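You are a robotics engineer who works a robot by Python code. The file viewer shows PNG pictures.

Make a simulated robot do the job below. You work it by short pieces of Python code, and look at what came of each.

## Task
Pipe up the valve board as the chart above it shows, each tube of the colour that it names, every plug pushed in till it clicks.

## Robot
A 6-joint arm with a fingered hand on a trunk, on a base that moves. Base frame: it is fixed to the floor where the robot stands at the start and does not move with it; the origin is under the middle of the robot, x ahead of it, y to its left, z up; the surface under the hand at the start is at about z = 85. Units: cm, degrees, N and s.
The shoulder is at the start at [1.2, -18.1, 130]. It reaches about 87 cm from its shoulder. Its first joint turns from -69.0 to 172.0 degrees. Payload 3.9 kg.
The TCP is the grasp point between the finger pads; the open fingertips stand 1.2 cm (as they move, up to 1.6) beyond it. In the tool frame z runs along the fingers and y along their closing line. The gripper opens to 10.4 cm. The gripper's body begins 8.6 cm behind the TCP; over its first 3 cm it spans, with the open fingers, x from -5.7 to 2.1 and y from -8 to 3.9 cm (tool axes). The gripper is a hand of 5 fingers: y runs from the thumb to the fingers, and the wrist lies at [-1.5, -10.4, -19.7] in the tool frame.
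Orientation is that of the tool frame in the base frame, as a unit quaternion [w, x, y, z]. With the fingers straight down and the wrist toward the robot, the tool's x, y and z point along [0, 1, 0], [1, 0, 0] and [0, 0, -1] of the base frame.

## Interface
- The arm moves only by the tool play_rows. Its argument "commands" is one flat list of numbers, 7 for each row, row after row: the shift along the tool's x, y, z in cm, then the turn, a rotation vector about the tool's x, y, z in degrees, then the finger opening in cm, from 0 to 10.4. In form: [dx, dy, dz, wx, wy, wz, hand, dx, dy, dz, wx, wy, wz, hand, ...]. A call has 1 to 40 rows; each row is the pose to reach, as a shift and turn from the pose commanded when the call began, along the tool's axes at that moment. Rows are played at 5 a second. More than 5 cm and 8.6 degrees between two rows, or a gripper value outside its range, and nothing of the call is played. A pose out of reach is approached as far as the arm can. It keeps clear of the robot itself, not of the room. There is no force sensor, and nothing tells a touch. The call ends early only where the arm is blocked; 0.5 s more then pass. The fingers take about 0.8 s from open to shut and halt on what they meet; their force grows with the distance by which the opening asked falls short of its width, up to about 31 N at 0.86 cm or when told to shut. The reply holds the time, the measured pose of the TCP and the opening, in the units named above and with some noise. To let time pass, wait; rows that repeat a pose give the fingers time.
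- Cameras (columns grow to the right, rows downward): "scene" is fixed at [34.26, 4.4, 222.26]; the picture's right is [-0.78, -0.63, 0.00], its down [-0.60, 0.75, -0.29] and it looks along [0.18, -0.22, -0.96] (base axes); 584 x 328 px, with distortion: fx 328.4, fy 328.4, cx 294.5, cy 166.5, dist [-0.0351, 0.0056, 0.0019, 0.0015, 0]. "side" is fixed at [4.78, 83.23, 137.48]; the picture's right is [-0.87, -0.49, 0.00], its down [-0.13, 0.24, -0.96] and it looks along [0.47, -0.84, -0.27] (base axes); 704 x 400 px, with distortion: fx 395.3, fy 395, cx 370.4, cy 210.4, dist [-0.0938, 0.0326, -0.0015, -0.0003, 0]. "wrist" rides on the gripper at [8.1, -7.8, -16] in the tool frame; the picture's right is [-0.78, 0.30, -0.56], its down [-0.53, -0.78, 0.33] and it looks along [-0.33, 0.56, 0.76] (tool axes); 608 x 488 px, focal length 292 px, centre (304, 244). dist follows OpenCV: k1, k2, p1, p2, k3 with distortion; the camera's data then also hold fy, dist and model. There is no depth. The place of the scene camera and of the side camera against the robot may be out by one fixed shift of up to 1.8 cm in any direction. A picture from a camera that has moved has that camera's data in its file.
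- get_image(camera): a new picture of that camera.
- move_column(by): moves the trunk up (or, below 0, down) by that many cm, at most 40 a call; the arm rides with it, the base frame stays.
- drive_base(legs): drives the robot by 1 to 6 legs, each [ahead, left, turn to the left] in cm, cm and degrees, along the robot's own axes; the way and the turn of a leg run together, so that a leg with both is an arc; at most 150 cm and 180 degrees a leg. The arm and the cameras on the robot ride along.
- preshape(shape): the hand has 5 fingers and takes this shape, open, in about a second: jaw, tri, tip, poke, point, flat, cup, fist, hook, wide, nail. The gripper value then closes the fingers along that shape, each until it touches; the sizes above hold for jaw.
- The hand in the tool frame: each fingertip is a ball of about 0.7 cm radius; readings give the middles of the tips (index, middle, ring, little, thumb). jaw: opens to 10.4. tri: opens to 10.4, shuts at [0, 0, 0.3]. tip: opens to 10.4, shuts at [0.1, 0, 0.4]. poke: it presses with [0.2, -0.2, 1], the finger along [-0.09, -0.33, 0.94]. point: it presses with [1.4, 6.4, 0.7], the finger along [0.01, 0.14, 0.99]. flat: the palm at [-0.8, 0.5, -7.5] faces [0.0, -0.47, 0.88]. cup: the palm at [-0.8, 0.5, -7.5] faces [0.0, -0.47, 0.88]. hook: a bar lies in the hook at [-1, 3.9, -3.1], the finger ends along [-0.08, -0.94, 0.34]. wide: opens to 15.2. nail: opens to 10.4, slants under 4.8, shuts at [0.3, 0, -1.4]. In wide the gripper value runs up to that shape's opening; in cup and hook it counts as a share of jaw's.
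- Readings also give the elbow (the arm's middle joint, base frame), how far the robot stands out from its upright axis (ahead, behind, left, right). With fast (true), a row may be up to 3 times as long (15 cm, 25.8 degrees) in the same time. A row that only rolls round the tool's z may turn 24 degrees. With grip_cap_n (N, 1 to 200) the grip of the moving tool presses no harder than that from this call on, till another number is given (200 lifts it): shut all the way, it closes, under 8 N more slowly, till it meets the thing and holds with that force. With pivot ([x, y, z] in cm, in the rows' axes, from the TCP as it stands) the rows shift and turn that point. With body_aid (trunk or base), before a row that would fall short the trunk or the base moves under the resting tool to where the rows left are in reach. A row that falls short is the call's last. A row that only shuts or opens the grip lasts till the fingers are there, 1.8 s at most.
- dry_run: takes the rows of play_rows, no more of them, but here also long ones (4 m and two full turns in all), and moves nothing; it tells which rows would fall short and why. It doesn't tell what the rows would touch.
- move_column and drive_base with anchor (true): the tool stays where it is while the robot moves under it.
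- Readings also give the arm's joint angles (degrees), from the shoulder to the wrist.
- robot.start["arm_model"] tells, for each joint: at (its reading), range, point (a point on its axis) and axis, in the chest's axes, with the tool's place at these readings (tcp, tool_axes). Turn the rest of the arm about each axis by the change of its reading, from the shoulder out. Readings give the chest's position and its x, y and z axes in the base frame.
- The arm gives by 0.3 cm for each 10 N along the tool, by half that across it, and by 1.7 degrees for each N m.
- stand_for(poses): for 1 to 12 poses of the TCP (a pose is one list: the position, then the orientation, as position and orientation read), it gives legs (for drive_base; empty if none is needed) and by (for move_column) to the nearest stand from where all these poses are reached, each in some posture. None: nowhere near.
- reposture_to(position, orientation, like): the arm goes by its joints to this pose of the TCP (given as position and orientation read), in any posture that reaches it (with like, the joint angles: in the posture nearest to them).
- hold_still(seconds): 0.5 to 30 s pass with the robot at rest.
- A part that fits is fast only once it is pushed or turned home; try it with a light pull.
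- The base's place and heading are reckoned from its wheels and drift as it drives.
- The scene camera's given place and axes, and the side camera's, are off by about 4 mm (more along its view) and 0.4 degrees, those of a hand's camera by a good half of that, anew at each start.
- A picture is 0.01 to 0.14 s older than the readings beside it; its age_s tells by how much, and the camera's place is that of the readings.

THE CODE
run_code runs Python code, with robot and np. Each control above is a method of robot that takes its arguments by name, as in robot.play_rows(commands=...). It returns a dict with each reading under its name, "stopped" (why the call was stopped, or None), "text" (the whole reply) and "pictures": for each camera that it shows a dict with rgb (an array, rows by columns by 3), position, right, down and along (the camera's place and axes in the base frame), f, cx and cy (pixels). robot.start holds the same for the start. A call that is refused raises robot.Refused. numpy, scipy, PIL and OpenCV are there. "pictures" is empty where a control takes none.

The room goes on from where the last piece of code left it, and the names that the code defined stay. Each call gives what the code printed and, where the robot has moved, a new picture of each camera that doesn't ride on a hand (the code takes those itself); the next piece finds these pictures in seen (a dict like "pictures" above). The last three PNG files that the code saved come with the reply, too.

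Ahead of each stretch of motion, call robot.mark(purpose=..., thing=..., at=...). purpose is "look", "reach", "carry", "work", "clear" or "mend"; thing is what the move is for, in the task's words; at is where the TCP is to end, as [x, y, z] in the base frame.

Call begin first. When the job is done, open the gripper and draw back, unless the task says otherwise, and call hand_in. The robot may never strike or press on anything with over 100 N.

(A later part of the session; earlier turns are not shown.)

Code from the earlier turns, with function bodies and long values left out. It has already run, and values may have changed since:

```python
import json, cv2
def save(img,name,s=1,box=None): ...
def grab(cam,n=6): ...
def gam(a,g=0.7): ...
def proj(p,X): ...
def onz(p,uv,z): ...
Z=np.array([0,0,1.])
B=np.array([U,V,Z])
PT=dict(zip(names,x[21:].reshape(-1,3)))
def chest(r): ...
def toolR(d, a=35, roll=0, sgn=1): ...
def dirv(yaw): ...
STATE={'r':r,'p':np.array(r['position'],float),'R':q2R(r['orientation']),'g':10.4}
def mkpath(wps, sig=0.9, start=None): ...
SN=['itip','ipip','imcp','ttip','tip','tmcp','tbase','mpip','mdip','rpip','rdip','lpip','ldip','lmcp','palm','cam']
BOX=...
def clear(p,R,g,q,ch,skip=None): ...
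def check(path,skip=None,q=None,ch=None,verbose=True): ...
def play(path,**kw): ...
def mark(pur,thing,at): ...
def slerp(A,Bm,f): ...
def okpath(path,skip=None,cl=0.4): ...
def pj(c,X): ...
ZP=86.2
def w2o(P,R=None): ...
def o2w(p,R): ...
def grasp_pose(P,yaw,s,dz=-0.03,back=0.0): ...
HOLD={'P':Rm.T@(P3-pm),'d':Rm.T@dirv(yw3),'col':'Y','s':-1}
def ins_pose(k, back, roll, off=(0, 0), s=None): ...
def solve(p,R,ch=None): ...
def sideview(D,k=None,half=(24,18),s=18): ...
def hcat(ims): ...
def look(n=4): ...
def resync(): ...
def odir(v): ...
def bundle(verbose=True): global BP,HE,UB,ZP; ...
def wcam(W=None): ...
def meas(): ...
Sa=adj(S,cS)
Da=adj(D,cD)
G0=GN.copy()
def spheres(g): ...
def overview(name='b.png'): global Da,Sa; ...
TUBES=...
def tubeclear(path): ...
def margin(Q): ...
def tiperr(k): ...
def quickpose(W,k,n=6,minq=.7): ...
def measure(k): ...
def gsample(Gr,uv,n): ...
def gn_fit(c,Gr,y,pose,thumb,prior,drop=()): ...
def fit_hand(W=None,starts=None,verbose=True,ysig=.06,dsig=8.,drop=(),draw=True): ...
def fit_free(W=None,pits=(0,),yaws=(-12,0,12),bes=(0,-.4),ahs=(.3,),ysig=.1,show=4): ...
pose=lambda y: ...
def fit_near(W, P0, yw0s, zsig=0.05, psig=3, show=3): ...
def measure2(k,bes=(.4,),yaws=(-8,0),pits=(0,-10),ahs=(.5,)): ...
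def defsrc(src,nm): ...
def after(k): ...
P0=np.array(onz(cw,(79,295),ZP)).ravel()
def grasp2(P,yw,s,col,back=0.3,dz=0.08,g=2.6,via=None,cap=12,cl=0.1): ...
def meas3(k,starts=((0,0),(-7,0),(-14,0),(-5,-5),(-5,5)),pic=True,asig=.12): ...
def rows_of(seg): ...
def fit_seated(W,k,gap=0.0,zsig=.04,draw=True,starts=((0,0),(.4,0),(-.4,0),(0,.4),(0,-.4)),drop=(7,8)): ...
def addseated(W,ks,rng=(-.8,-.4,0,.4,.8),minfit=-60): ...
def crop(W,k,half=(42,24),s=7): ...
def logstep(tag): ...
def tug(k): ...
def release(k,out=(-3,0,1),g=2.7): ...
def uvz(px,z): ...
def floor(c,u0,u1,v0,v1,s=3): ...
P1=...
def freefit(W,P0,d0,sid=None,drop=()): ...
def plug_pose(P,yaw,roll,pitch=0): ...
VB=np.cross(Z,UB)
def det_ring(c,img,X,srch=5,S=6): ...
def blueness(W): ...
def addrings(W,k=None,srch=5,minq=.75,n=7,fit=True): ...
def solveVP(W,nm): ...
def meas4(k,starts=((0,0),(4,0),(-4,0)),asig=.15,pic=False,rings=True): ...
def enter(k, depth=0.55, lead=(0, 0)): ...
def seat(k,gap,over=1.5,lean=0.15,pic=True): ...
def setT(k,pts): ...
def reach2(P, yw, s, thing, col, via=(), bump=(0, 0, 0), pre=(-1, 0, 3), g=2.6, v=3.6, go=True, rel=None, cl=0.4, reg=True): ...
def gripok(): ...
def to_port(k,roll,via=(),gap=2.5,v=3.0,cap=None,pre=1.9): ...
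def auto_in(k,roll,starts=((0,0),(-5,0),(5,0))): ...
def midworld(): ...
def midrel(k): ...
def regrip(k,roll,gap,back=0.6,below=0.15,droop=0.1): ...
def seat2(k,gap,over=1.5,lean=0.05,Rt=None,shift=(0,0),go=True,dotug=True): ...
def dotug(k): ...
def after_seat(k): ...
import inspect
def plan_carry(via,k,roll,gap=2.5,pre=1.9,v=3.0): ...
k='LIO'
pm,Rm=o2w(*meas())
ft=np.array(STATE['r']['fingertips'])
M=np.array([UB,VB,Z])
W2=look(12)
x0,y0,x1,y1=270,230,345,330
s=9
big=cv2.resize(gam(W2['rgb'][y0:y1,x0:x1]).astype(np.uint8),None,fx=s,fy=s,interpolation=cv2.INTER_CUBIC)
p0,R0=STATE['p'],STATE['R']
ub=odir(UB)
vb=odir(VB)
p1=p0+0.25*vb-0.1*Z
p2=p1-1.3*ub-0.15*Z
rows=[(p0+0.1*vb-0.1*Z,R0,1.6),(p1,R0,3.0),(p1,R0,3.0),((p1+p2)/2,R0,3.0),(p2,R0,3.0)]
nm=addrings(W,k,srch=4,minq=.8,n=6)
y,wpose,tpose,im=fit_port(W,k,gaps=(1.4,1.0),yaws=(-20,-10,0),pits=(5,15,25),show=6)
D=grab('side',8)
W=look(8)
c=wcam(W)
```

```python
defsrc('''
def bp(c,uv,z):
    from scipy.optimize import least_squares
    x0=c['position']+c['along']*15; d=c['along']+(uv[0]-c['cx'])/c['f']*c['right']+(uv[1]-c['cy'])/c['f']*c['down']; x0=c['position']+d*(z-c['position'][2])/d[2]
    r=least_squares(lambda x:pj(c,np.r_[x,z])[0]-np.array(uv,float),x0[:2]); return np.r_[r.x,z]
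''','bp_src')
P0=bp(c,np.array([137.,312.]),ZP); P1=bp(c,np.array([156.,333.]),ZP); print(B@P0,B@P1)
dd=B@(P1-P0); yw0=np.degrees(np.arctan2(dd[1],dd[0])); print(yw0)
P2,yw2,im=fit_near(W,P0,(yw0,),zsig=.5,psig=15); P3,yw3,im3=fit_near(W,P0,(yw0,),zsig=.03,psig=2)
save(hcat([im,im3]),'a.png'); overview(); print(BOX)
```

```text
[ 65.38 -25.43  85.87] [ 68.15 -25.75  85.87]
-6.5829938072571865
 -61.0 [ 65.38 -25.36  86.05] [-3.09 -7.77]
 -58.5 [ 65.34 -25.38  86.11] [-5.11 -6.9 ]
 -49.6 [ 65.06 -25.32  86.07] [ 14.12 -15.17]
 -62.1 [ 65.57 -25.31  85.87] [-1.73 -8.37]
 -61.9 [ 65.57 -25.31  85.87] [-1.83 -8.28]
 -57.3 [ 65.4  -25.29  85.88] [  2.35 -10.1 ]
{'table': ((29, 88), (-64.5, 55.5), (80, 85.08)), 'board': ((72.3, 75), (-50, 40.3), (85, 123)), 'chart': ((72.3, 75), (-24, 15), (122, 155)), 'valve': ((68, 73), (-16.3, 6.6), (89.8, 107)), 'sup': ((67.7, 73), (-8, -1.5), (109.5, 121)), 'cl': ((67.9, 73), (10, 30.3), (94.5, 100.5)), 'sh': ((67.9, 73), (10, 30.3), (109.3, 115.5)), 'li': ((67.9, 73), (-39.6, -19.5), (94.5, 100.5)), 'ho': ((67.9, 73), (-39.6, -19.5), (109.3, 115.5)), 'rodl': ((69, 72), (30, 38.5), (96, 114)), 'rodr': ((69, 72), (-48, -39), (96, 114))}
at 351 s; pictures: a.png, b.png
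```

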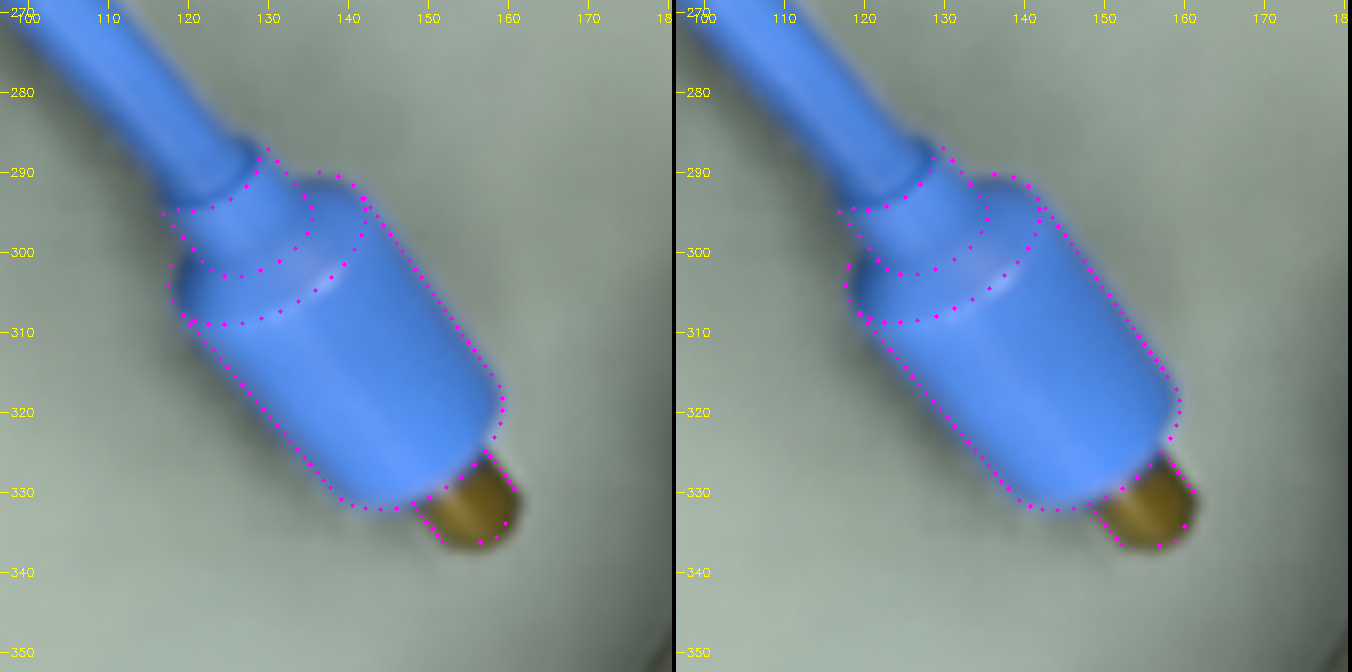

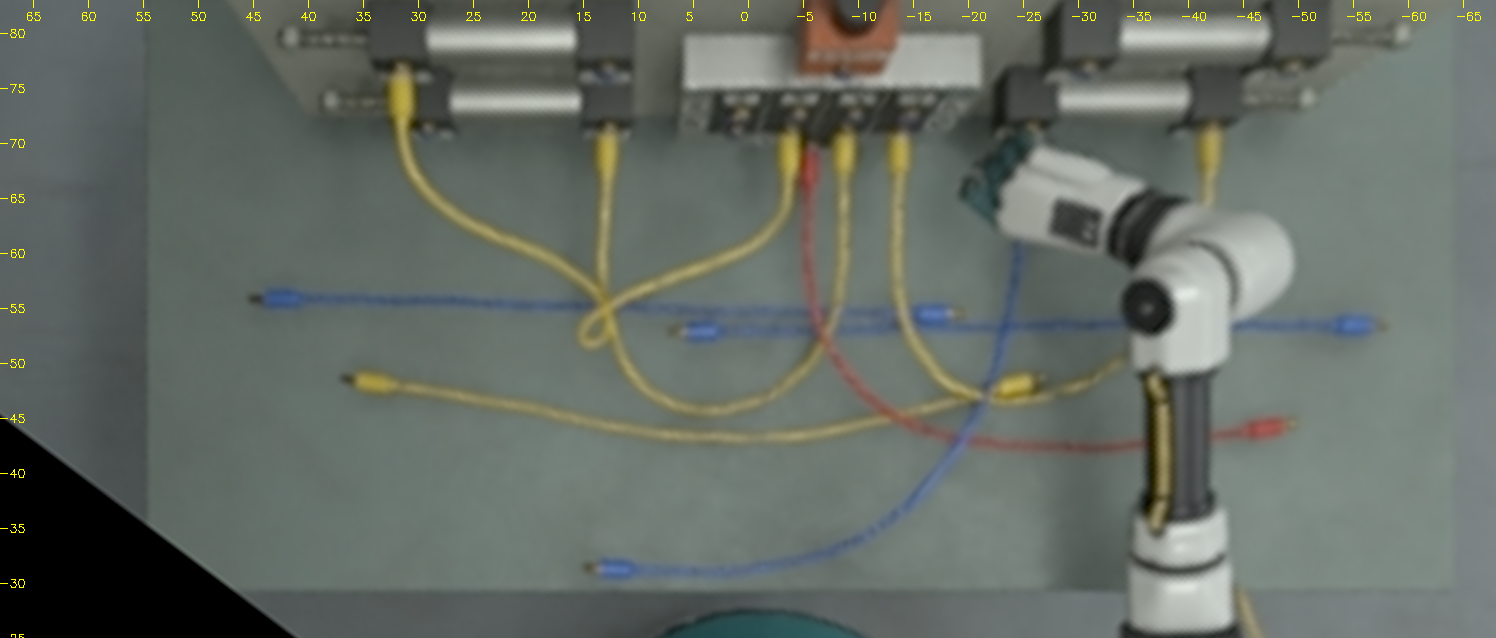

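```python
PB=(P3*.7+P2*.3); PB[2]=ZP; ywB=-8.2
print(SN); print(spheres(2.6).round(1).tolist())
for s in (-1,1):
  for at in ((47,55,62,70) if s==-1 else (28,36,45)):
    for ro in (-10,0,10):
      R=toolR(dirv(ywB),at,ro,s); p=PB-0.4*dirv(ywB)-R@G0; p,R=w2o(p,R); q,m=solve(p,R); print(s,at,ro,int(m),clear(p,R,2.6,q,chest(STATE['r']),'LIO'),'cam',(B@(p+R@np.array([8.1,-7.8,-16]))).round(0),end=' '); tubeclear([(p,R,2.6)])
```

```text
['itip', 'ipip', 'imcp', 'ttip', 'tip', 'tmcp', 'tbase', 'mpip', 'mdip', 'rpip', 'rdip', 'lpip', 'ldip', 'lmcp', 'palm', 'cam']
[[0.2, 2.0, -1.4, 0.7], [0.2, 4.1, -4.2, 0.9], [0.5, 3.0, -8.0, 1.3], [0.2, -2.0, -1.4, 0.7], [0.2, -4.4, -2.3, 1.0], [0.0, -5.0, -6.3, 1.3], [0.0, -5.0, -10.0, 1.8], [-1.1, 3.2, -3.3, 0.8], [-1.0, 0.6, -3.1, 0.8], [-2.7, 3.2, -3.9, 0.8], [-2.6, 0.5, -3.9, 0.8], [-4.1, 3.0, -4.6, 0.8], [-4.0, 0.5, -4.6, 0.8], [-4.6, 2.6, -8.3, 1.3], [-1.5, -3.0, -12.0, 3.6], [8.5, -8.4, -17.0, 2.2]]
-1 47 -10 29 (1.1, 'ipip', 'table') cam [ 47. -31.  91.] tubes {'Y1': (18.9, 'lmcp', 0), 'Y2': (14.2, 'lmcp', 0), 'R': (4.6, 'cam', 0), 'Y4': (-1.6, 'cam', 0)}
-1 47 0 29 (1.5, 'tip', 'table') cam [ 47. -32.  90.] tubes {'Y1': (20.2, 'lmcp', 0), 'Y2': (15.2, 'imcp', 0), 'R': (3.3, 'cam', 0), 'Y4': (-0.9, 'w7', 0)}
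-1 47 10 27 (0.7, 'tip', 'table') cam [ 47. -33.  89.] tubes {'Y1': (21.0, 'ipip', 0), 'Y2': (15.8, 'imcp', 0), 'R': (2.2, 'cam', 0), 'Y4': (-3.3, 'w7', 0)}
-1 55 -10 31 (0.8, 'ipip', 'table') cam [ 47. -32.  89.] tubes {'Y1': (18.9, 'lmcp', 0), 'Y2': (14.1, 'lmcp', 0), 'R': (2.3, 'cam', 0), 'Y4': (0.3, 'cam', 0)}
-1 55 0 30 (0.8, 'cam', 'table') cam [ 47. -32.  88.] tubes {'Y1': (20.1, 'lmcp', 0), 'Y2': (15.3, 'imcp', 0), 'R': (1.2, 'cam', 0), 'Y4': (-1.7, 'w7', 0)}
-1 55 10 28 (-0.7, 'cam', 'table') cam [ 47. -32.  86.] tubes {'Y1': (21.0, 'ipip', 0), 'Y2': (15.8, 'imcp', 0), 'R': (0.4, 'cam', 0), 'Y4': (-4.0, 'w7', 0)}
-1 62 -10 31 (0.1, 'cam', 'table') cam [ 47. -32.  87.] tubes {'Y1': (19.0, 'lmcp', 0), 'Y2': (14.0, 'lmcp', 0), 'R': (0.7, 'cam', 0), 'Y4': (-0.4, 'w7', 0)}
-1 62 0 30 (-1.4, 'cam', 'table') cam [ 47. -32.  86.] tubes {'Y1': (20.2, 'lmcp', 0), 'Y2': (15.2, 'lmcp', 0), 'R': (0.1, 'cam', 0), 'Y4': (-2.4, 'w7', 0)}
-1 62 10 28 (-2.2, 'cam', 'table') cam [ 47. -32.  84.] tubes {'Y1': (21.1, 'ipip', 0), 'Y2': (15.8, 'imcp', 0), 'R': (0.3, 'cam', 0), 'Y4': (-3.9, 'w7', 0)}
-1 70 -10 26 (-2.2, 'cam', 'table') cam [ 47. -32.  85.] tubes {'Y1': (19.3, 'lmcp', 0), 'Y2': (14.0, 'lmcp', 0), 'R': (0.4, 'cam', 0), 'Y4': (-1.5, 'w7b', 0)}
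-1 70 0 23 (-2.2, 'cam', 'table') cam [ 47. -32.  83.] tubes {'Y1': (20.3, 'lmcp', 0), 'Y2': (15.1, 'lmcp', 0), 'R': (1.0, 'cam', 0), 'Y4': (-2.7, 'w7', 0)}
-1 70 10 23 (-2.2, 'cam', 'table') cam [ 47. -31.  82.] tubes {'Y1': (21.1, 'ipip', 0), 'Y2': (15.8, 'imcp', 0), 'R': (1.9, 'cam', 0), 'Y4': (-2.7, 'w7', 0)}
1 28 -10 -9 (-0.1, 'cam', 'valve') cam [ 66. -16. 101.] tubes {'Y1': (6.7, 'w7b', 0), 'Y2': (-0.5, 'w6', 0), 'R': (-3.6, 'w6', 0), 'Y4': (-2.8, 'w7b', 0)}
1 28 0 1 (0.7, 'lpip', 'table') cam [ 66. -19. 102.] tubes {'Y1': (4.8, 'w6', 0), 'Y2': (-2.2, 'w6', 0), 'R': (-2.2, 'w6', 0), 'Y4': (-1.5, 'w7', 0)}
1 28 10 9 (0.2, 'lpip', 'table') cam [ 65. -22. 103.] tubes {'Y1': (5.1, 'w6', 0), 'Y2': (-0.7, 'w6', 0), 'R': (0.5, 'w6', 0), 'Y4': (-1.1, 'w6', 0)}
1 36 -10 -5 (0.2, 'ldip', 'table') cam [ 64. -16. 101.] tubes {'Y1': (6.6, 'w7b', 0), 'Y2': (0.1, 'w7b', 0), 'R': (-3.4, 'w6', 0), 'Y4': (-3.0, 'w7b', 0)}
1 36 0 6 (-0.0, 'lpip', 'table') cam [ 63. -19. 102.] tubes {'Y1': (7.0, 'w6', 0), 'Y2': (-0.8, 'w6', 0), 'R': (-3.4, 'w6', 0), 'Y4': (-2.0, 'w7b', 0)}
1 36 10 12 (-0.5, 'lpip', 'table') cam [ 63. -22. 103.] tubes {'Y1': (6.7, 'w6', 0), 'Y2': (-0.2, 'w6', 0), 'R': (-1.1, 'w6', 0), 'Y4': (-1.1, 'w6', 0)}
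1 45 -10 0 (-0.6, 'ldip', 'table') cam [ 61. -16. 100.] tubes {'Y1': (8.0, 'w7b', 0), 'Y2': (1.1, 'w7b', 0), 'R': (-2.5, 'w6', 0), 'Y4': (-3.1, 'w7b', 0)}
1 45 0 7 (-0.8, 'lpip', 'table') cam [ 61. -18. 102.] tubes {'Y1': (9.0, 'w7b', 0), 'Y2': (1.5, 'w6', 0), 'R': (-3.5, 'w6', 0), 'Y4': (-2.9, 'w7b', 0)}
1 45 10 13 (-0.8, 'rpip', 'table') cam [ 60. -21. 103.] tubes {'Y1': (9.0, 'w6', 0), 'Y2': (1.3, 'w6', 0), 'R': (-2.9, 'w6', 0), 'Y4': (-1.2, 'w7b', 0)}
at 351 s; pictures: none, as the robot has not moved
```

```python
def showT(name='a.png',box=None):
    ims=[]
    for c,bx,s in ((Sa,box[0] if box else (180,110,420,290),4),(Da,box[1] if box else (240,180,530,350),4)):
        im=cv2.resize(gam(c['rgb'][bx[1]:bx[3],bx[0]:bx[2]]).astype(np.uint8),None,fx=s,fy=s,interpolation=cv2.INTER_CUBIC)
        for kk,T in TUBES.items():
            for uv in proj(c,np.array(T)): cv2.circle(im,(int((uv[0]-bx[0]+.5)*s),int((uv[1]-bx[1]+.5)*s)),3,(255,0,255),-1)
        ims.append(im)
    save(hcat(ims),name)
try: showT()
except Exception as e: print(e)
for at in (28,32,36,40):
    for ro in (-10,-5,0):
      R=toolR(dirv(ywB),at,ro,-1); p=PB-0.4*dirv(ywB)-R@G0; p,R=w2o(p,R); q,m=solve(p,R); print(at,ro,int(m),clear(p,R,2.6,q,chest(STATE['r']),'LIO'),'cam',(B@(p+R@np.array([8.1,-7.8,-16]))).round(0),end=' '); tubeclear([(p,R,2.6)])
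```

```text
28 -10 20 (0.9, 'lmcp', 'li') cam [ 50. -31.  96.] tubes {'Y1': (19.3, 'lmcp', 0), 'Y2': (14.5, 'imcp', 0), 'R': (10.4, 'cam', 0), 'Y4': (2.7, 'cam', 0)}
28 -5 20 (0.9, 'lmcp', 'li') cam [ 50. -32.  96.] tubes {'Y1': (19.8, 'imcp', 0), 'Y2': (14.9, 'imcp', 0), 'R': (9.7, 'cam', 0), 'Y4': (1.5, 'w7', 0)}
28 0 19 (0.9, 'lmcp', 'li') cam [ 50. -32.  95.] tubes {'Y1': (20.2, 'imcp', 0), 'Y2': (15.2, 'imcp', 0), 'R': (9.1, 'cam', 0), 'Y4': (0.2, 'w7', 0)}
32 -10 23 (1.4, 'lmcp', 'li') cam [ 49. -31.  95.] tubes {'Y1': (19.2, 'lmcp', 0), 'Y2': (14.6, 'imcp', 0), 'R': (9.1, 'cam', 0), 'Y4': (1.7, 'cam', 0)}
32 -5 23 (1.4, 'lmcp', 'li') cam [ 49. -32.  95.] tubes {'Y1': (19.8, 'lmcp', 0), 'Y2': (14.9, 'imcp', 0), 'R': (8.5, 'cam', 0), 'Y4': (0.9, 'cam', 0)}
32 0 22 (1.5, 'lmcp', 'li') cam [ 49. -32.  94.] tubes {'Y1': (20.2, 'imcp', 0), 'Y2': (15.2, 'imcp', 0), 'R': (7.9, 'cam', 0), 'Y4': (-0.0, 'cam', 0)}
36 -10 25 (1.4, 'ipip', 'table') cam [ 49. -31.  94.] tubes {'Y1': (19.0, 'lmcp', 0), 'Y2': (14.5, 'lmcp', 0), 'R': (7.9, 'cam', 0), 'Y4': (0.5, 'cam', 0)}
36 -5 25 (1.8, 'ipip', 'table') cam [ 48. -32.  94.] tubes {'Y1': (19.7, 'lmcp', 0), 'Y2': (14.9, 'imcp', 0), 'R': (7.3, 'cam', 0), 'Y4': (-0.2, 'cam', 0)}
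36 0 24 (1.6, 'tip', 'table') cam [ 48. -32.  93.] tubes {'Y1': (20.3, 'imcp', 0), 'Y2': (15.2, 'imcp', 0), 'R': (6.7, 'cam', 0), 'Y4': (-0.8, 'cam', 0)}
40 -10 27 (1.3, 'ipip', 'table') cam [ 48. -31.  93.] tubes {'Y1': (19.0, 'lmcp', 0), 'Y2': (14.4, 'lmcp', 0), 'R': (6.7, 'cam', 0), 'Y4': (-0.6, 'cam', 0)}
40 -5 27 (1.7, 'ipip', 'table') cam [ 48. -32.  93.] tubes {'Y1': (19.6, 'lmcp', 0), 'Y2': (14.9, 'imcp', 0), 'R': (6.1, 'cam', 0), 'Y4': (-1.4, 'cam', 0)}
40 0 26 (1.5, 'tip', 'table') cam [ 48. -32.  92.] tubes {'Y1': (20.3, 'lmcp', 0), 'Y2': (15.2, 'imcp', 0), 'R': (5.4, 'cam', 0), 'Y4': (-1.7, 'cam', 0)}
at 351 s; pictures: none, as the robot has not moved
```

```python
defsrc('''
def pjd(p,X):
    Y=(np.atleast_2d(X)-np.array(p['position']))@Rc(p).T; x=Y[:,0]/Y[:,2]; y=Y[:,1]/Y[:,2]
    k1,k2,p1,p2,k3=np.array(p.get('dist',np.zeros(5)),float); r2=x*x+y*y; f=1+k1*r2+k2*r2*r2+k3*r2**3
    return np.c_[(x*f+2*p1*x*y+p2*(r2+2*x*x))*p['f']+p['cx'],(y*f+p1*(r2+2*y*y)+2*p2*x*y)*p.get('fy',p['f'])+p['cy']]
def showT(name='a.png',box=((170,100,410,290),(240,170,520,360)),s=4,keys=None):
    ims=[]
    for c,bx in ((Sa,box[0]),(Da,box[1])):
        im=cv2.resize(gam(c['rgb'][bx[1]:bx[3],bx[0]:bx[2]]).astype(np.uint8),None,fx=s,fy=s,interpolation=cv2.INTER_CUBIC)
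        for kk,T in TUBES.items():
            if keys and kk not in keys: continue
            for uv in pjd(c,np.array(T)): cv2.circle(im,(int((uv[0]-bx[0]+.5)*s),int((uv[1]-bx[1]+.5)*s)),3,(255,0,255),-1)
        ims.append(im)
    save(hcat(ims),name)
''','showT_src')
showT()
```

```text
at 351 s; pictures: none, as the robot has not moved
```

```python
showT(box=((220,110,400,270),(320,180,500,340)),s=5)
```

```text
at 351 s; pictures: a.png
```

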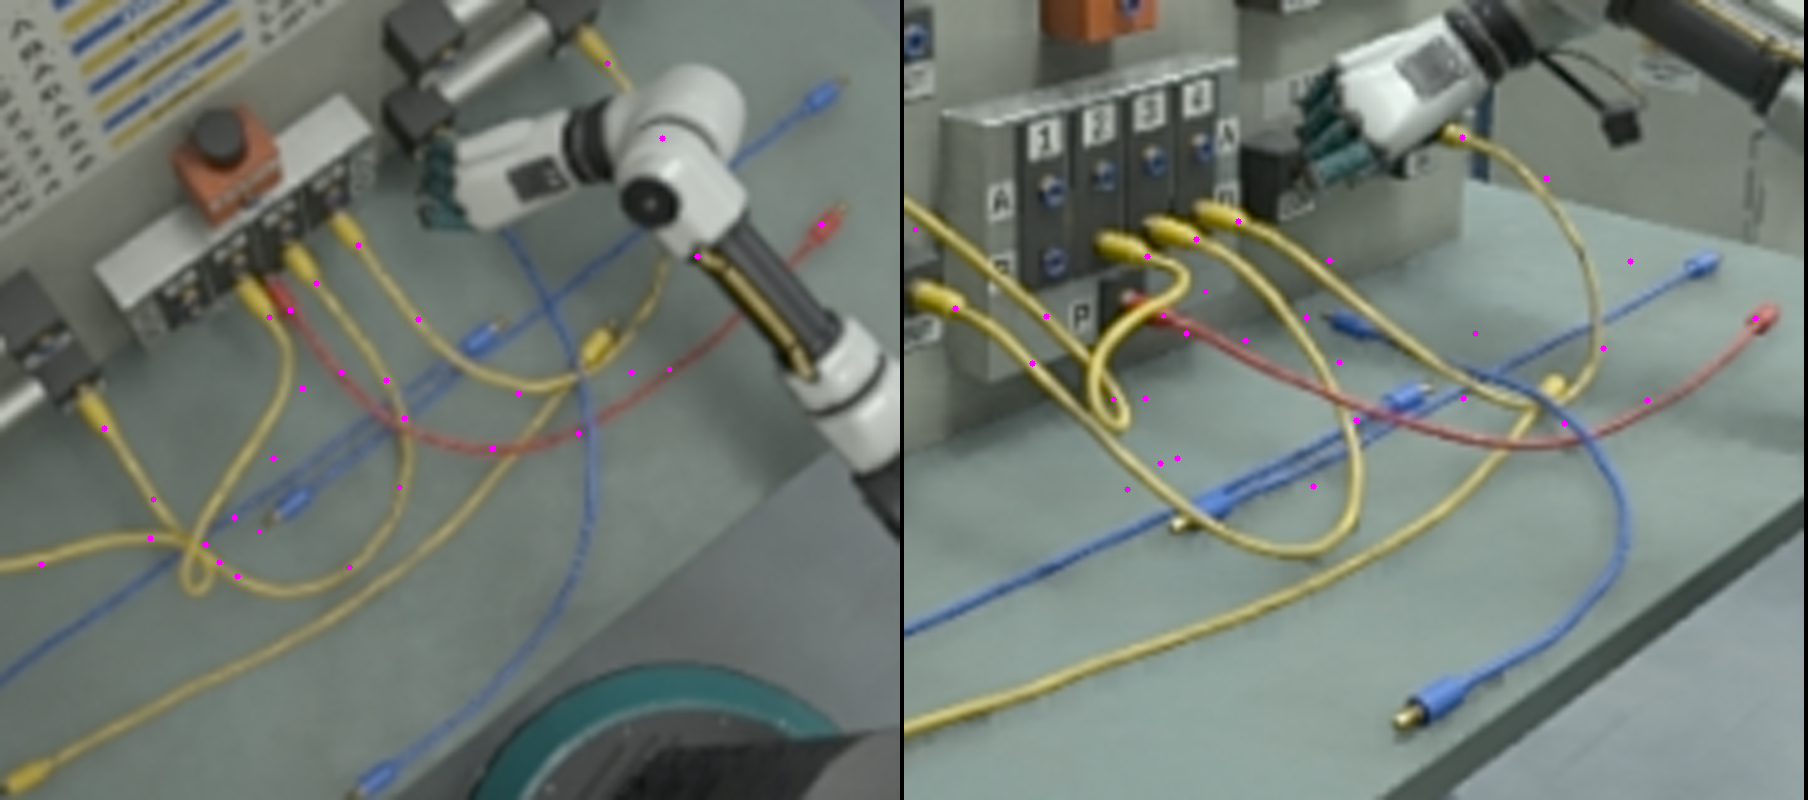

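```python
defsrc('''
def tri_curve(sp,dp,box,s,z0=None):
    # polylines clicked in the showT picture (scene, side) -> 3D points; ordered match by DP
    wS=(box[0][2]-box[0][0])*s+4
    S=np.array(sp,float)/s-.5+box[0][:2]; Dd=(np.array(dp,float)-[wS,0])/s-.5+box[1][:2]
    t=np.r_[0,np.cumsum(np.linalg.norm(np.diff(Dd,axis=0),axis=1))]; tt=np.linspace(0,t[-1],300); Dd=np.c_[np.interp(tt,t,Dd[:,0]),np.interp(tt,t,Dd[:,1])]
    from scipy.optimize import least_squares
    zs=np.linspace(85.3,116,124); C=[]; XX=[]
    for uv in S:
        a=[np.r_[least_squares(lambda x:pjd(Sa,np.r_[x,z])[0]-uv,[50,0]).x,z] for z in (zs[0],zs[-1])]; X=a[0]+(a[1]-a[0])*np.linspace(0,1,len(zs))[:,None]
        d=np.linalg.norm(pjd(Da,X)[:,None]-Dd[None],axis=2); C.append(d.min(0)); XX.append(X[d.argmin(0)])
    C=np.array(C); A=C.copy()+0.004*np.abs(np.arange(300)[None]-np.linspace(0,299,len(S))[:,None]); bk=[]
    for i in range(1,len(S)):
        m=np.minimum.accumulate(A[i-1]); bk.append([int(A[i-1][:j+1].argmin()) for j in range(300)]); A[i]+=m
    j=int(A[-1].argmin()); js=[j]
    for b in bk[::-1]: j=b[j]; js.append(j)
    js=js[::-1]; P=np.array([XX[i][j] for i,j in enumerate(js)]); print('res',np.round([C[i,j] for i,j in enumerate(js)],1)); return P
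''','tri_src')
box=((220,110,400,270),(320,180,500,340))
T=tri_curve([(357,246),(385,290),(420,335),(460,368),(510,385),(560,382),(610,355),(650,305),(668,258),(632,92),(607,62)],
 [(1460,135),(1510,155),(1550,190),(1580,240),(1598,300),(1597,350),(1585,385),(1560,400),(1520,403),(1470,385),(1420,350),(1370,305),(1320,268),(1270,237),(1240,222)][::-1],box,5)
print((T@B.T).round(1).tolist())
```

```text
res [0.8 0.2 0.2 0.2 0.1 0.3 0.2 0.1 0.  0.1 0.1]
[[64.5, -11.4, 97.0], [60.4, -11.0, 96.5], [56.1, -11.2, 95.0], [52.5, -12.6, 92.5], [49.4, -15.6, 89.0], [47.4, -19.7, 86.5], [46.7, -24.7, 85.8], [47.9, -29.9, 87.0], [49.9, -33.2, 88.8], [61.4, -37.2, 97.3], [64.5, -37.1, 97.8]]
at 351 s; pictures: none, as the robot has not moved
```

```python
setT('Y4',[[64.5,-11.4,97.0],[60.4,-11.0,96.5],[56.1,-11.2,95.0],[52.5,-12.6,92.5],[49.4,-15.6,89.0],[47.4,-19.7,86.5],[46.7,-24.7,85.8],[47.9,-29.9,87.0],[49.9,-33.2,88.8],[53,-35.8,92],[57,-37,95.3],[61.4,-37.2,97.3],[64.5,-37.1,97.8]])
T2=tri_curve([(104,428),(140,485),(180,535),(230,575),(290,593),(350,570),(392,520),(408,460),(398,400),(360,340),(317,283)],
 [(955,308),(1000,335),(1050,378),(1110,432),(1170,490),(1230,532),(1290,553),(1335,545),(1357,505),(1352,440),(1330,375),(1290,310),(1240,262),(1197,240)],box,5)
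print((T2@B.T).round(1).tolist()); TUBES['Y2']=T2
T3=tri_curve([(290,310),(325,360),(370,405),(420,437),(490,451),(560,440),(620,413),(690,367),(760,305),(820,228)],
 [(1165,315),(1230,345),(1300,385),(1380,415),(1460,437),(1530,445),(1600,434),(1660,405),(1715,365),(1757,322)],box,5); print((T3@B.T).round(1).tolist()); TUBES['R']=T3
showT(box=box,s=5)
for at in (32,36,40,44,47):
    for ro in (-10,-5,0):
      R=toolR(dirv(ywB),at,ro,-1); p=PB-0.4*dirv(ywB)-R@G0; p,R=w2o(p,R); q,m=solve(p,R); print(at,ro,int(m),clear(p,R,2.6,q,chest(STATE['r']),'LIO'),'cam',(B@(p+R@np.array([8.1,-7.8,-16]))).round(0),end=' '); tubeclear([(p,R,2.6)])
```

```text
res [0.  0.2 0.1 0.3 0.3 0.1 0.1 0.  0.2 0.3 0.3]
[[64.5, 13.0, 97.5], [59.4, 13.4, 96.8], [54.8, 13.2, 94.8], [50.5, 11.9, 91.5], [46.9, 8.9, 88.0], [45.7, 3.8, 85.5], [46.9, -1.4, 85.5], [49.9, -5.4, 86.5], [53.7, -7.2, 91.0], [58.6, -7.1, 95.3], [64.0, -7.0, 97.0]]
res [0.3 0.3 0.1 0.2 0.2 0.4 0.  0.1 0.1 0. ]
[[64.7, -4.6, 92.3], [59.7, -4.4, 92.0], [54.8, -5.2, 90.5], [50.4, -7.0, 89.3], [46.3, -11.2, 87.3], [43.6, -16.6, 86.0], [42.4, -22.3, 85.3], [41.8, -29.5, 85.5], [42.2, -37.7, 86.0], [44.4, -46.8, 85.3]]
32 -10 23 (1.4, 'lmcp', 'li') cam [ 49. -31.  95.] tubes {'Y1': (19.2, 'lmcp', 0), 'Y2': (14.4, 'imcp', 0), 'R': (9.6, 'cam', 0), 'Y4': (2.9, 'w7', 0)}
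32 -5 23 (1.4, 'lmcp', 'li') cam [ 49. -32.  95.] tubes {'Y1': (19.8, 'lmcp', 0), 'Y2': (14.7, 'imcp', 0), 'R': (8.9, 'cam', 0), 'Y4': (1.7, 'w7', 0)}
32 0 22 (1.5, 'lmcp', 'li') cam [ 49. -32.  94.] tubes {'Y1': (20.2, 'imcp', 0), 'Y2': (15.1, 'imcp', 0), 'R': (8.2, 'cam', 0), 'Y4': (0.5, 'w7', 0)}
36 -10 25 (1.4, 'ipip', 'table') cam [ 49. -31.  94.] tubes {'Y1': (19.0, 'lmcp', 0), 'Y2': (14.3, 'imcp', 0), 'R': (8.3, 'cam', 0), 'Y4': (2.9, 'w7', 0)}
36 -5 25 (1.8, 'ipip', 'table') cam [ 48. -32.  94.] tubes {'Y1': (19.7, 'lmcp', 0), 'Y2': (14.6, 'imcp', 0), 'R': (7.7, 'cam', 0), 'Y4': (1.7, 'w7', 0)}
36 0 24 (1.6, 'tip', 'table') cam [ 48. -32.  93.] tubes {'Y1': (20.3, 'imcp', 0), 'Y2': (15.0, 'imcp', 0), 'R': (7.0, 'cam', 0), 'Y4': (0.5, 'w7', 0)}
40 -10 27 (1.3, 'ipip', 'table') cam [ 48. -31.  93.] tubes {'Y1': (19.0, 'lmcp', 0), 'Y2': (14.3, 'lmcp', 0), 'R': (7.1, 'cam', 0), 'Y4': (2.8, 'w7', 0)}
40 -5 27 (1.7, 'ipip', 'table') cam [ 48. -32.  93.] tubes {'Y1': (19.6, 'lmcp', 0), 'Y2': (14.6, 'imcp', 0), 'R': (6.5, 'cam', 0), 'Y4': (1.7, 'w7', 0)}
40 0 26 (1.5, 'tip', 'table') cam [ 48. -32.  92.] tubes {'Y1': (20.3, 'lmcp', 0), 'Y2': (14.9, 'imcp', 0), 'R': (5.8, 'cam', 0), 'Y4': (0.5, 'w7', 0)}
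44 -10 28 (1.2, 'ipip', 'table') cam [ 48. -31.  92.] tubes {'Y1': (18.9, 'lmcp', 0), 'Y2': (14.2, 'lmcp', 0), 'R': (5.9, 'cam', 0), 'Y4': (2.7, 'cam', 0)}
44 -5 28 (1.5, 'ipip', 'table') cam [ 48. -32.  92.] tubes {'Y1': (19.5, 'lmcp', 0), 'Y2': (14.6, 'imcp', 0), 'R': (5.3, 'cam', 0), 'Y4': (1.6, 'w7', 0)}
44 0 28 (1.5, 'tip', 'table') cam [ 48. -32.  91.] tubes {'Y1': (20.2, 'lmcp', 0), 'Y2': (14.9, 'imcp', 0), 'R': (4.6, 'cam', 0), 'Y4': (0.5, 'w7', 0)}
47 -10 29 (1.1, 'ipip', 'table') cam [ 47. -31.  91.] tubes {'Y1': (18.9, 'lmcp', 0), 'Y2': (14.1, 'lmcp', 0), 'R': (5.0, 'cam', 0), 'Y4': (2.1, 'cam', 0)}
47 -5 29 (1.4, 'ipip', 'table') cam [ 47. -32.  91.] tubes {'Y1': (19.5, 'lmcp', 0), 'Y2': (14.6, 'imcp', 0), 'R': (4.4, 'cam', 0), 'Y4': (1.5, 'w7', 0)}
47 0 29 (1.5, 'tip', 'table') cam [ 47. -32.  90.] tubes {'Y1': (20.2, 'lmcp', 0), 'Y2': (14.9, 'imcp', 0), 'R': (3.8, 'cam', 0), 'Y4': (0.4, 'w7', 0)}
at 351 s; pictures: a.png
```

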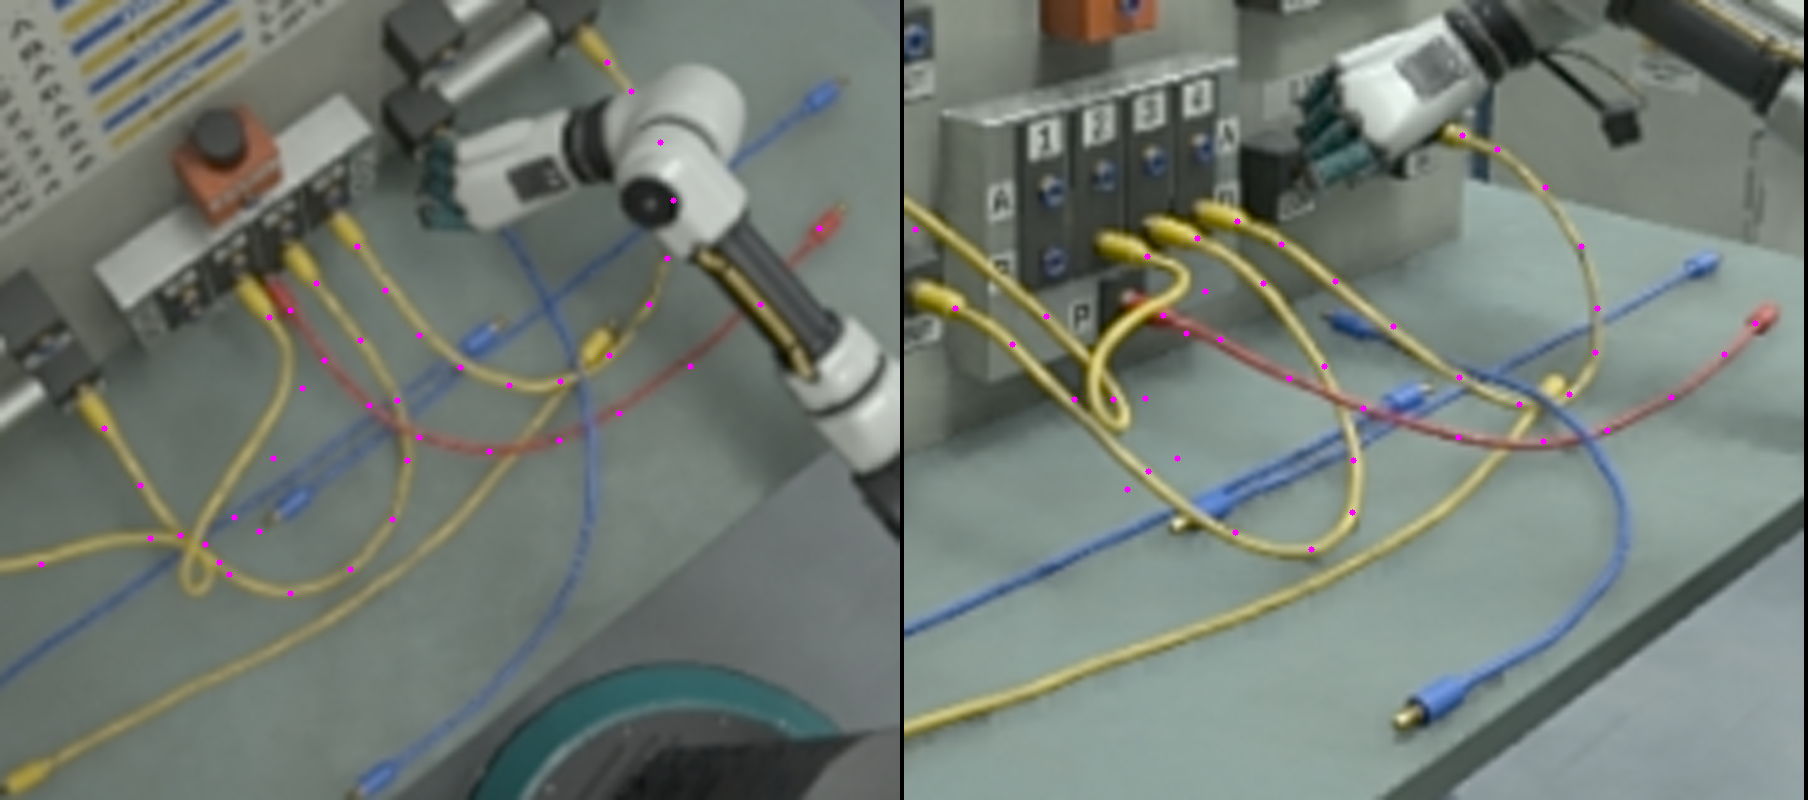

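```python
GROLL=0
defsrc('''
def grasp_pose(P,yaw,s,dz=-0.03,back=0.0):
    R=toolR(dirv(yaw),AT[s],GROLL,s); return w2o(P-back*dirv(yaw)+dz*Z-R@G0,R)
''','gp2')
GROLL=-4; resync(); p0,R0=STATE['p'],STATE['R']; pg,Rg=grasp_pose(PB,ywB,-1,0.1,0.4); hv=pg+2.8*Z
w=[(p0-1.0*odir(UB)-4*Z-1.0*odir(VB),slerp(R0,Rg,.5),2.8,2.2),(hv,Rg,2.6,2.0)]
path=mkpath(w,sig=0.8); tubeclear(path)
if okpath(path,'LIO'):
    mark('mend','fallen blue plug',pg); play(path,grip_cap_n=10); W=look(6)
    P3,yw3,im3=fit_near(W,PB,(ywB,),zsig=.04,psig=2); save(hcat([gam(W['rgb']).astype(np.uint8),im3]),'a.png')
```

```text
tubes {'Y1': (16.0, 'ipip', 0), 'Y2': (11.2, 'ipip', 1), 'R': (6.7, 'cam', 7), 'Y4': (3.3, 'w7', 7)}
rows 8 ikerr 0.00 margin 33 maxdq 4 clear (1.8, 'lpip', 'li', 6) q [26, 18, 74, 45, -54, -99]
t 353.4 uvz [ 65.61 -26.87  87.86] err [ 0.13  0.07 -0.1 ] (reply [-0.02 -0.01 -0.12] ) rot 0.3 grip 2.57 tips [0.14, 2.08, -1.23] [0.2, -2.13, -1.48] q [26, 17, 75, 44, -54, -99] 
 -52.7 [ 65.55 -25.37  85.86] [-1.56 -7.94]
 -52.7 [ 65.55 -25.37  85.86] [-1.55 -7.94]
 -44.0 [ 65.22 -25.32  85.87] [  4.51 -13.55]
at 353 s; pictures: scene, side, a.png
```

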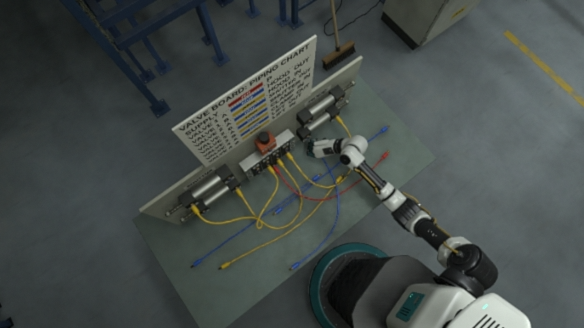

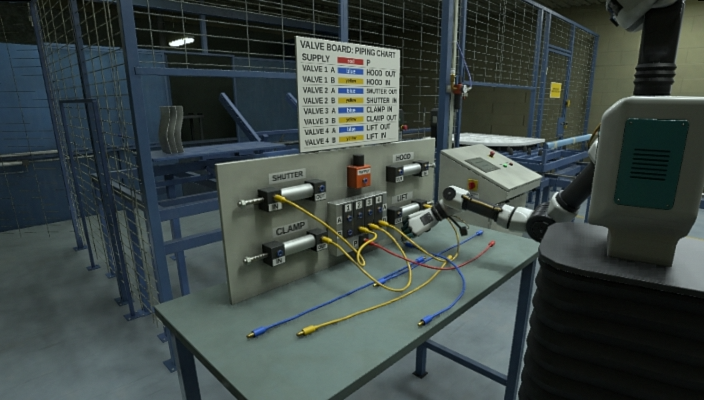

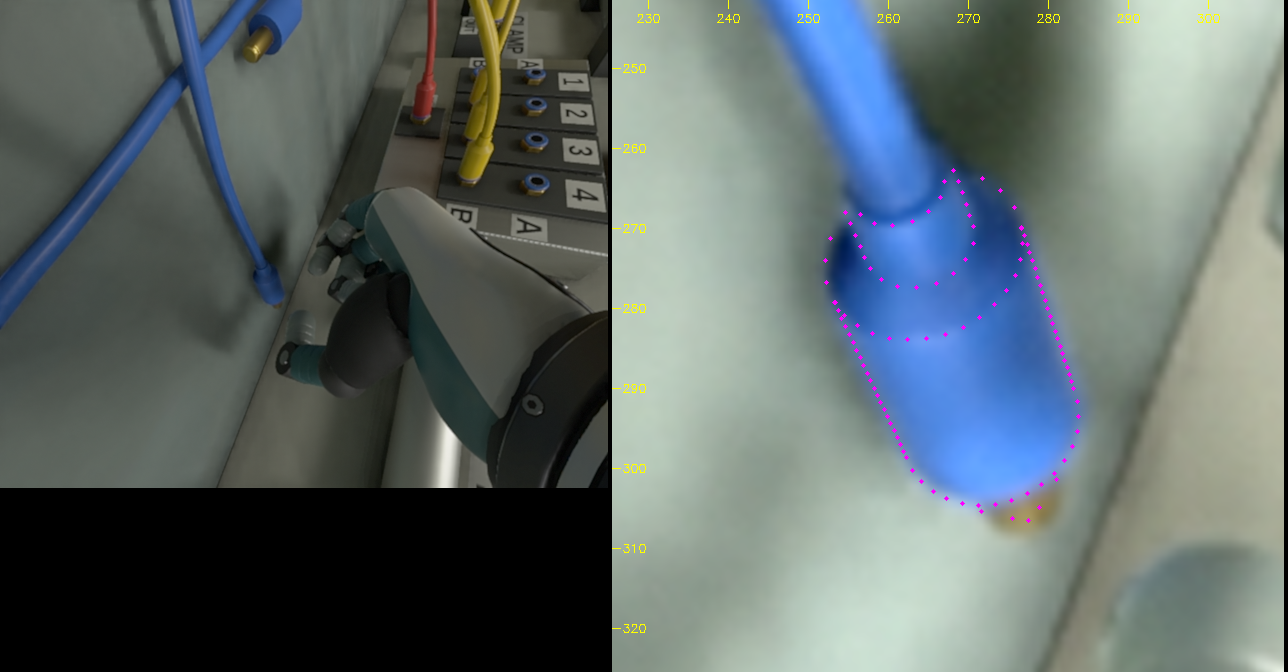

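```python
im2=grasp2(P3,yw3,-1,'B',back=0.3,dz=0.1,g=2.6); GROLL=0
print(gripok(),HOLD); save(im2,'a.png')
```

```text
rows 5 ikerr 0.01 margin 29 maxdq 2 clear (1.6, 'ipip', 'table', 4) q [27, 17, 69, 47, -50, -104]
t 356.2 uvz [ 65.64 -26.99  85.12] err [ 0.02  0.   -0.03] (reply [-0.1   0.08  0.03] ) rot 0.1 grip 1.19 tips [0.27, 1.17, -1.39] [0.32, -1.58, -1.62] q [27, 17, 70, 46, -51, -103] 
expected ahead 0.35 below 0.07 side 0.16 half-width 1.38
  fit -47.6 [ 0.09 -0.16 -1.19] pitch 1.6 yaw 0.1 |  fit -47.5 [ 0.09 -0.16 -1.18] pitch 1.7 yaw -0.4 | below tips 0.06 ahead 0.37
  POOR FIT
False {'P': array([ 0.11, -0.15, -1.2 ]), 'd': array([-0.68,  0.  ,  0.73]), 'col': 'B', 's': -1, 'fit': np.float64(-47.57554110194305), 'ah': np.float64(0.35348150149390967)}
at 356 s; pictures: scene, side, a.png
```

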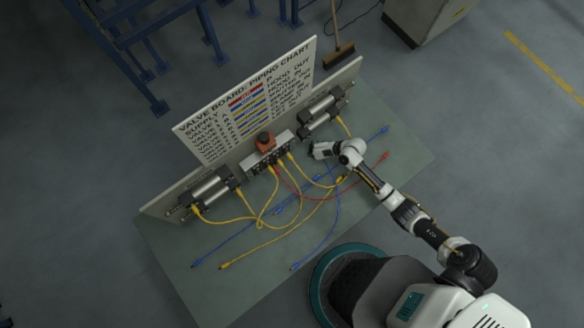

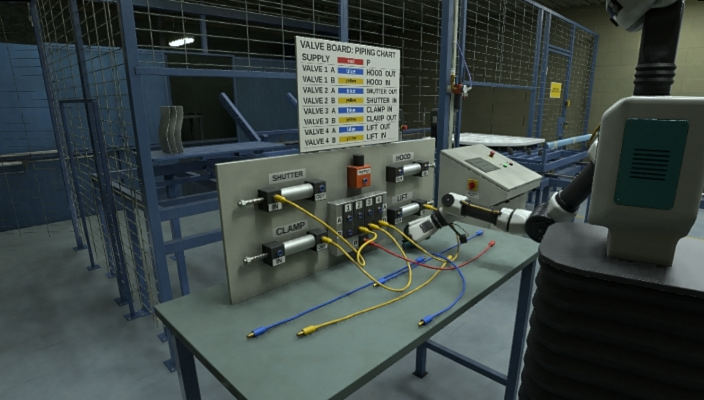

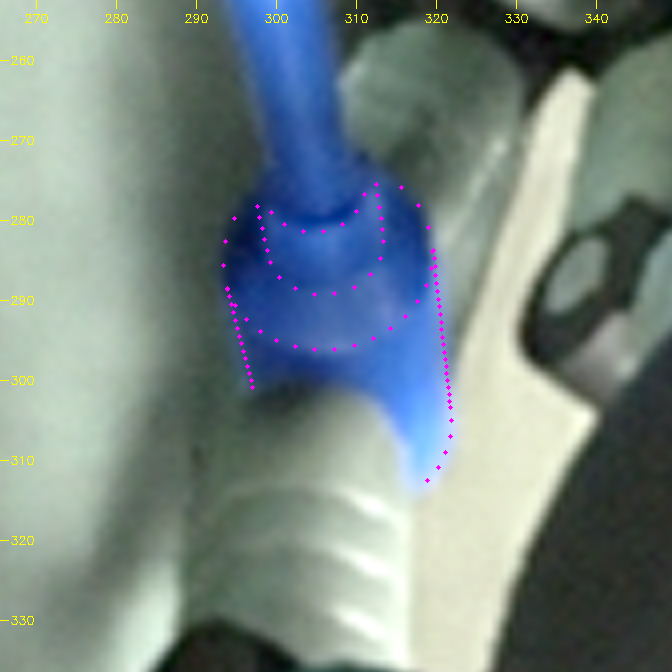

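```python
resync(); p0,R0=STATE['p'],STATE['R']; ROLL=0; pv,Rv=ins_pose(k,2.45,ROLL)
w=[(p0+2.0*Z-0.4*odir(UB),R0,0,1.2),(pv-0.3*odir(UB)-3.5*Z-0.6*odir(VB),slerp(R0,Rv,.8),0,2.2),(pv,Rv,0,1.5)]
path=mkpath(w,sig=0.8); tubeclear(path); print(np.array([B@(p+R@(HOLD['P']+3.07*HOLD['d'])) for p,R,g in path]).round(1).tolist())
if okpath(path,k):
    mark('carry','blue plug to LIFT OUT',pv); play(path,grip_cap_n=22); print(meas4(k,pic=True)); print(tiperr(k),gripok())
```

```text
tubes {'Y1': (16.7, 'ipip', 10), 'Y2': (11.7, 'ipip', 7), 'R': (4.5, 'cam', 0), 'Y4': (1.2, 'w7', 0)}
[[67.7, -27.4, 85.9], [67.6, -27.4, 86.4], [67.4, -27.3, 87.4], [67.0, -26.8, 88.9], [66.5, -25.9, 90.7], [66.0, -25.0, 92.6], [65.7, -24.3, 94.3], [65.7, -23.9, 95.8], [65.7, -23.7, 97.0], [65.8, -23.6, 97.6], [65.8, -23.6, 97.6]]
rows 11 ikerr 0.00 margin 29 maxdq 4 clear (1.7, 'ipip', 'table', 0) q [27, 21, 89, 52, -67, -94]
t 358.6 uvz [ 63.66 -23.55  96.89] err [-0.02 -0.14 -0.02] (reply [ 0.01 -0.14  0.13] ) rot 0.3 grip 1.0 tips [0.34, 1.24, -1.33] [0.29, -1.39, -1.56] q [27, 20, 90, 50, -68, -93] 
W63 2A(-1.7,0.8 q0.94 n59)
  VP [ 0.11 -0.05 -0.05 -0.04 -0.08 -0.01] rms 0.5
  fit -67.5 [ 0.01 -0.1  -0.99] pitch -0.9 yaw -0.4 |  fit -67.5 [ 0.01 -0.1  -0.99] pitch -1.0 yaw -0.5 | below tips 0.09 ahead 0.54
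tip rel port (in,left,up) [-0.61 -0.06  0.1 ] gap face-mouth 2.31 dir yaw -0.5 pitch 1.0
[-0.61 -0.06  0.1 ]
(array([-0.61, -0.06,  0.1 ]), np.float64(1.1714762618319725)) True
at 359 s; pictures: scene, side, a.png
```

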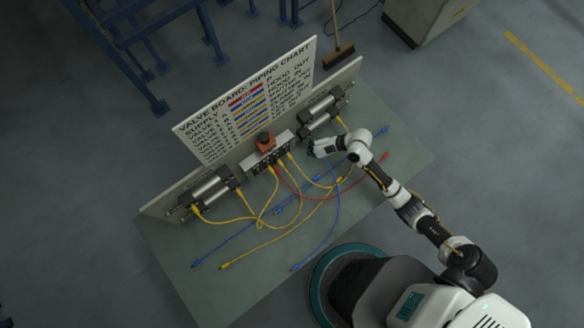

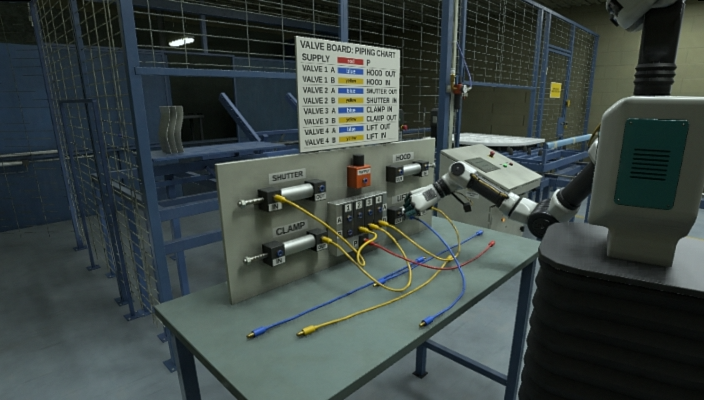

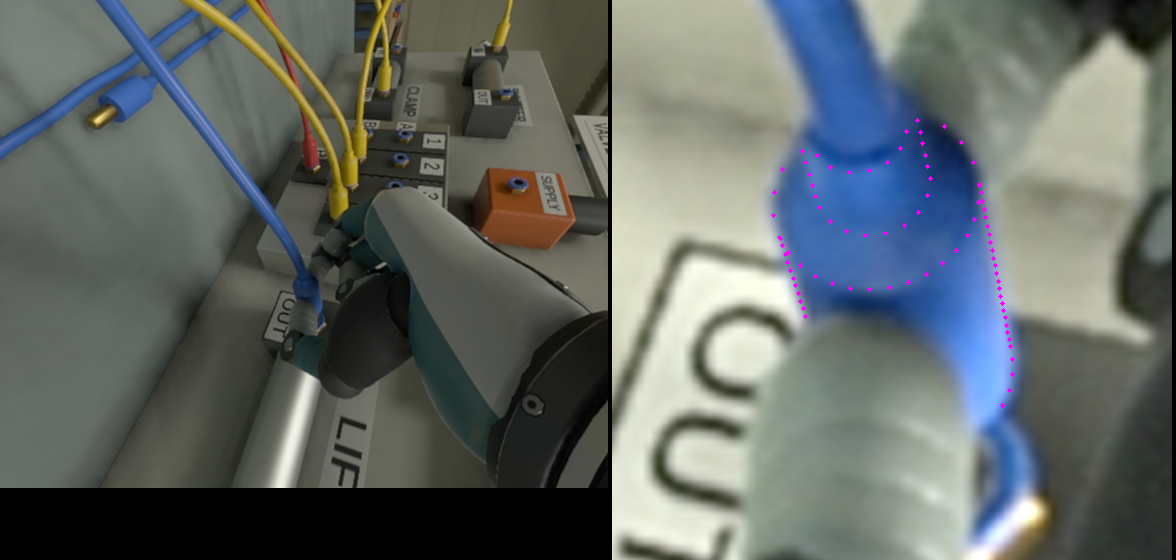

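```python
defsrc('''
def enter(k,depth=0.55,lead=(0,0)):
    # from just before the mouth: pure translation that centres the tip and slides it in
    tip,a=tiperr(k); resync(); p0,R0=STATE['p'],STATE['R']; ub=odir(UB); c=-(tip[1]-lead[0])*odir(VB)-(tip[2]-lead[1])*Z; s0=max(-tip[0]-0.1,0.05); s1=depth-tip[0]
    n=max(2,int(np.ceil((s1-s0)/0.36)))
    return play([(p0+c+s*ub,R0,0) for s in np.linspace(s0,s1,n+1)])
''','enter2')
print('cmd-meas',B@(STATE['p']-meas()[0]))
mark('work','plug into LIFT OUT',ins_pose(k,0,ROLL)[0]); enter(k,0.85,lead=(0,0.03)); meas4(k,asig=.2,pic=True); print(logstep('in')[:4],midrel(k))
```

```text
cmd-meas [ 0.08  0.08 -0.11]
t 359.9 uvz [ 65.14 -23.36  97.  ] err [0.08 0.08 0.05] (reply [-0.09  0.13  0.04] ) rot 0.2 grip 0.98 tips [0.34, 1.24, -1.33] [0.29, -1.39, -1.56] q [30, 20, 86, 50, -67, -95] 
W64 3A(-0.3,1.5 q0.95 n88) 2A(-0.3,1.8 q0.95 n64)
  VP [ 0.   -0.09 -0.06 -0.09 -0.02  0.03] rms 0.5
  fit -68.4 [ 0.   -0.08 -0.98] pitch -0.6 yaw -0.1 |  fit -68.4 [-0.01 -0.07 -0.98] pitch -0.8 yaw -0.1 | below tips 0.09 ahead 0.55
tip rel port (in,left,up) [0.83 0.19 0.07] gap face-mouth 0.87 dir yaw -0.0 pitch 0.6
('in', 65.1, -0.07, 0.0095) [-2.8   0.2   0.12]
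at 360 s; pictures: scene, side, a.png
```

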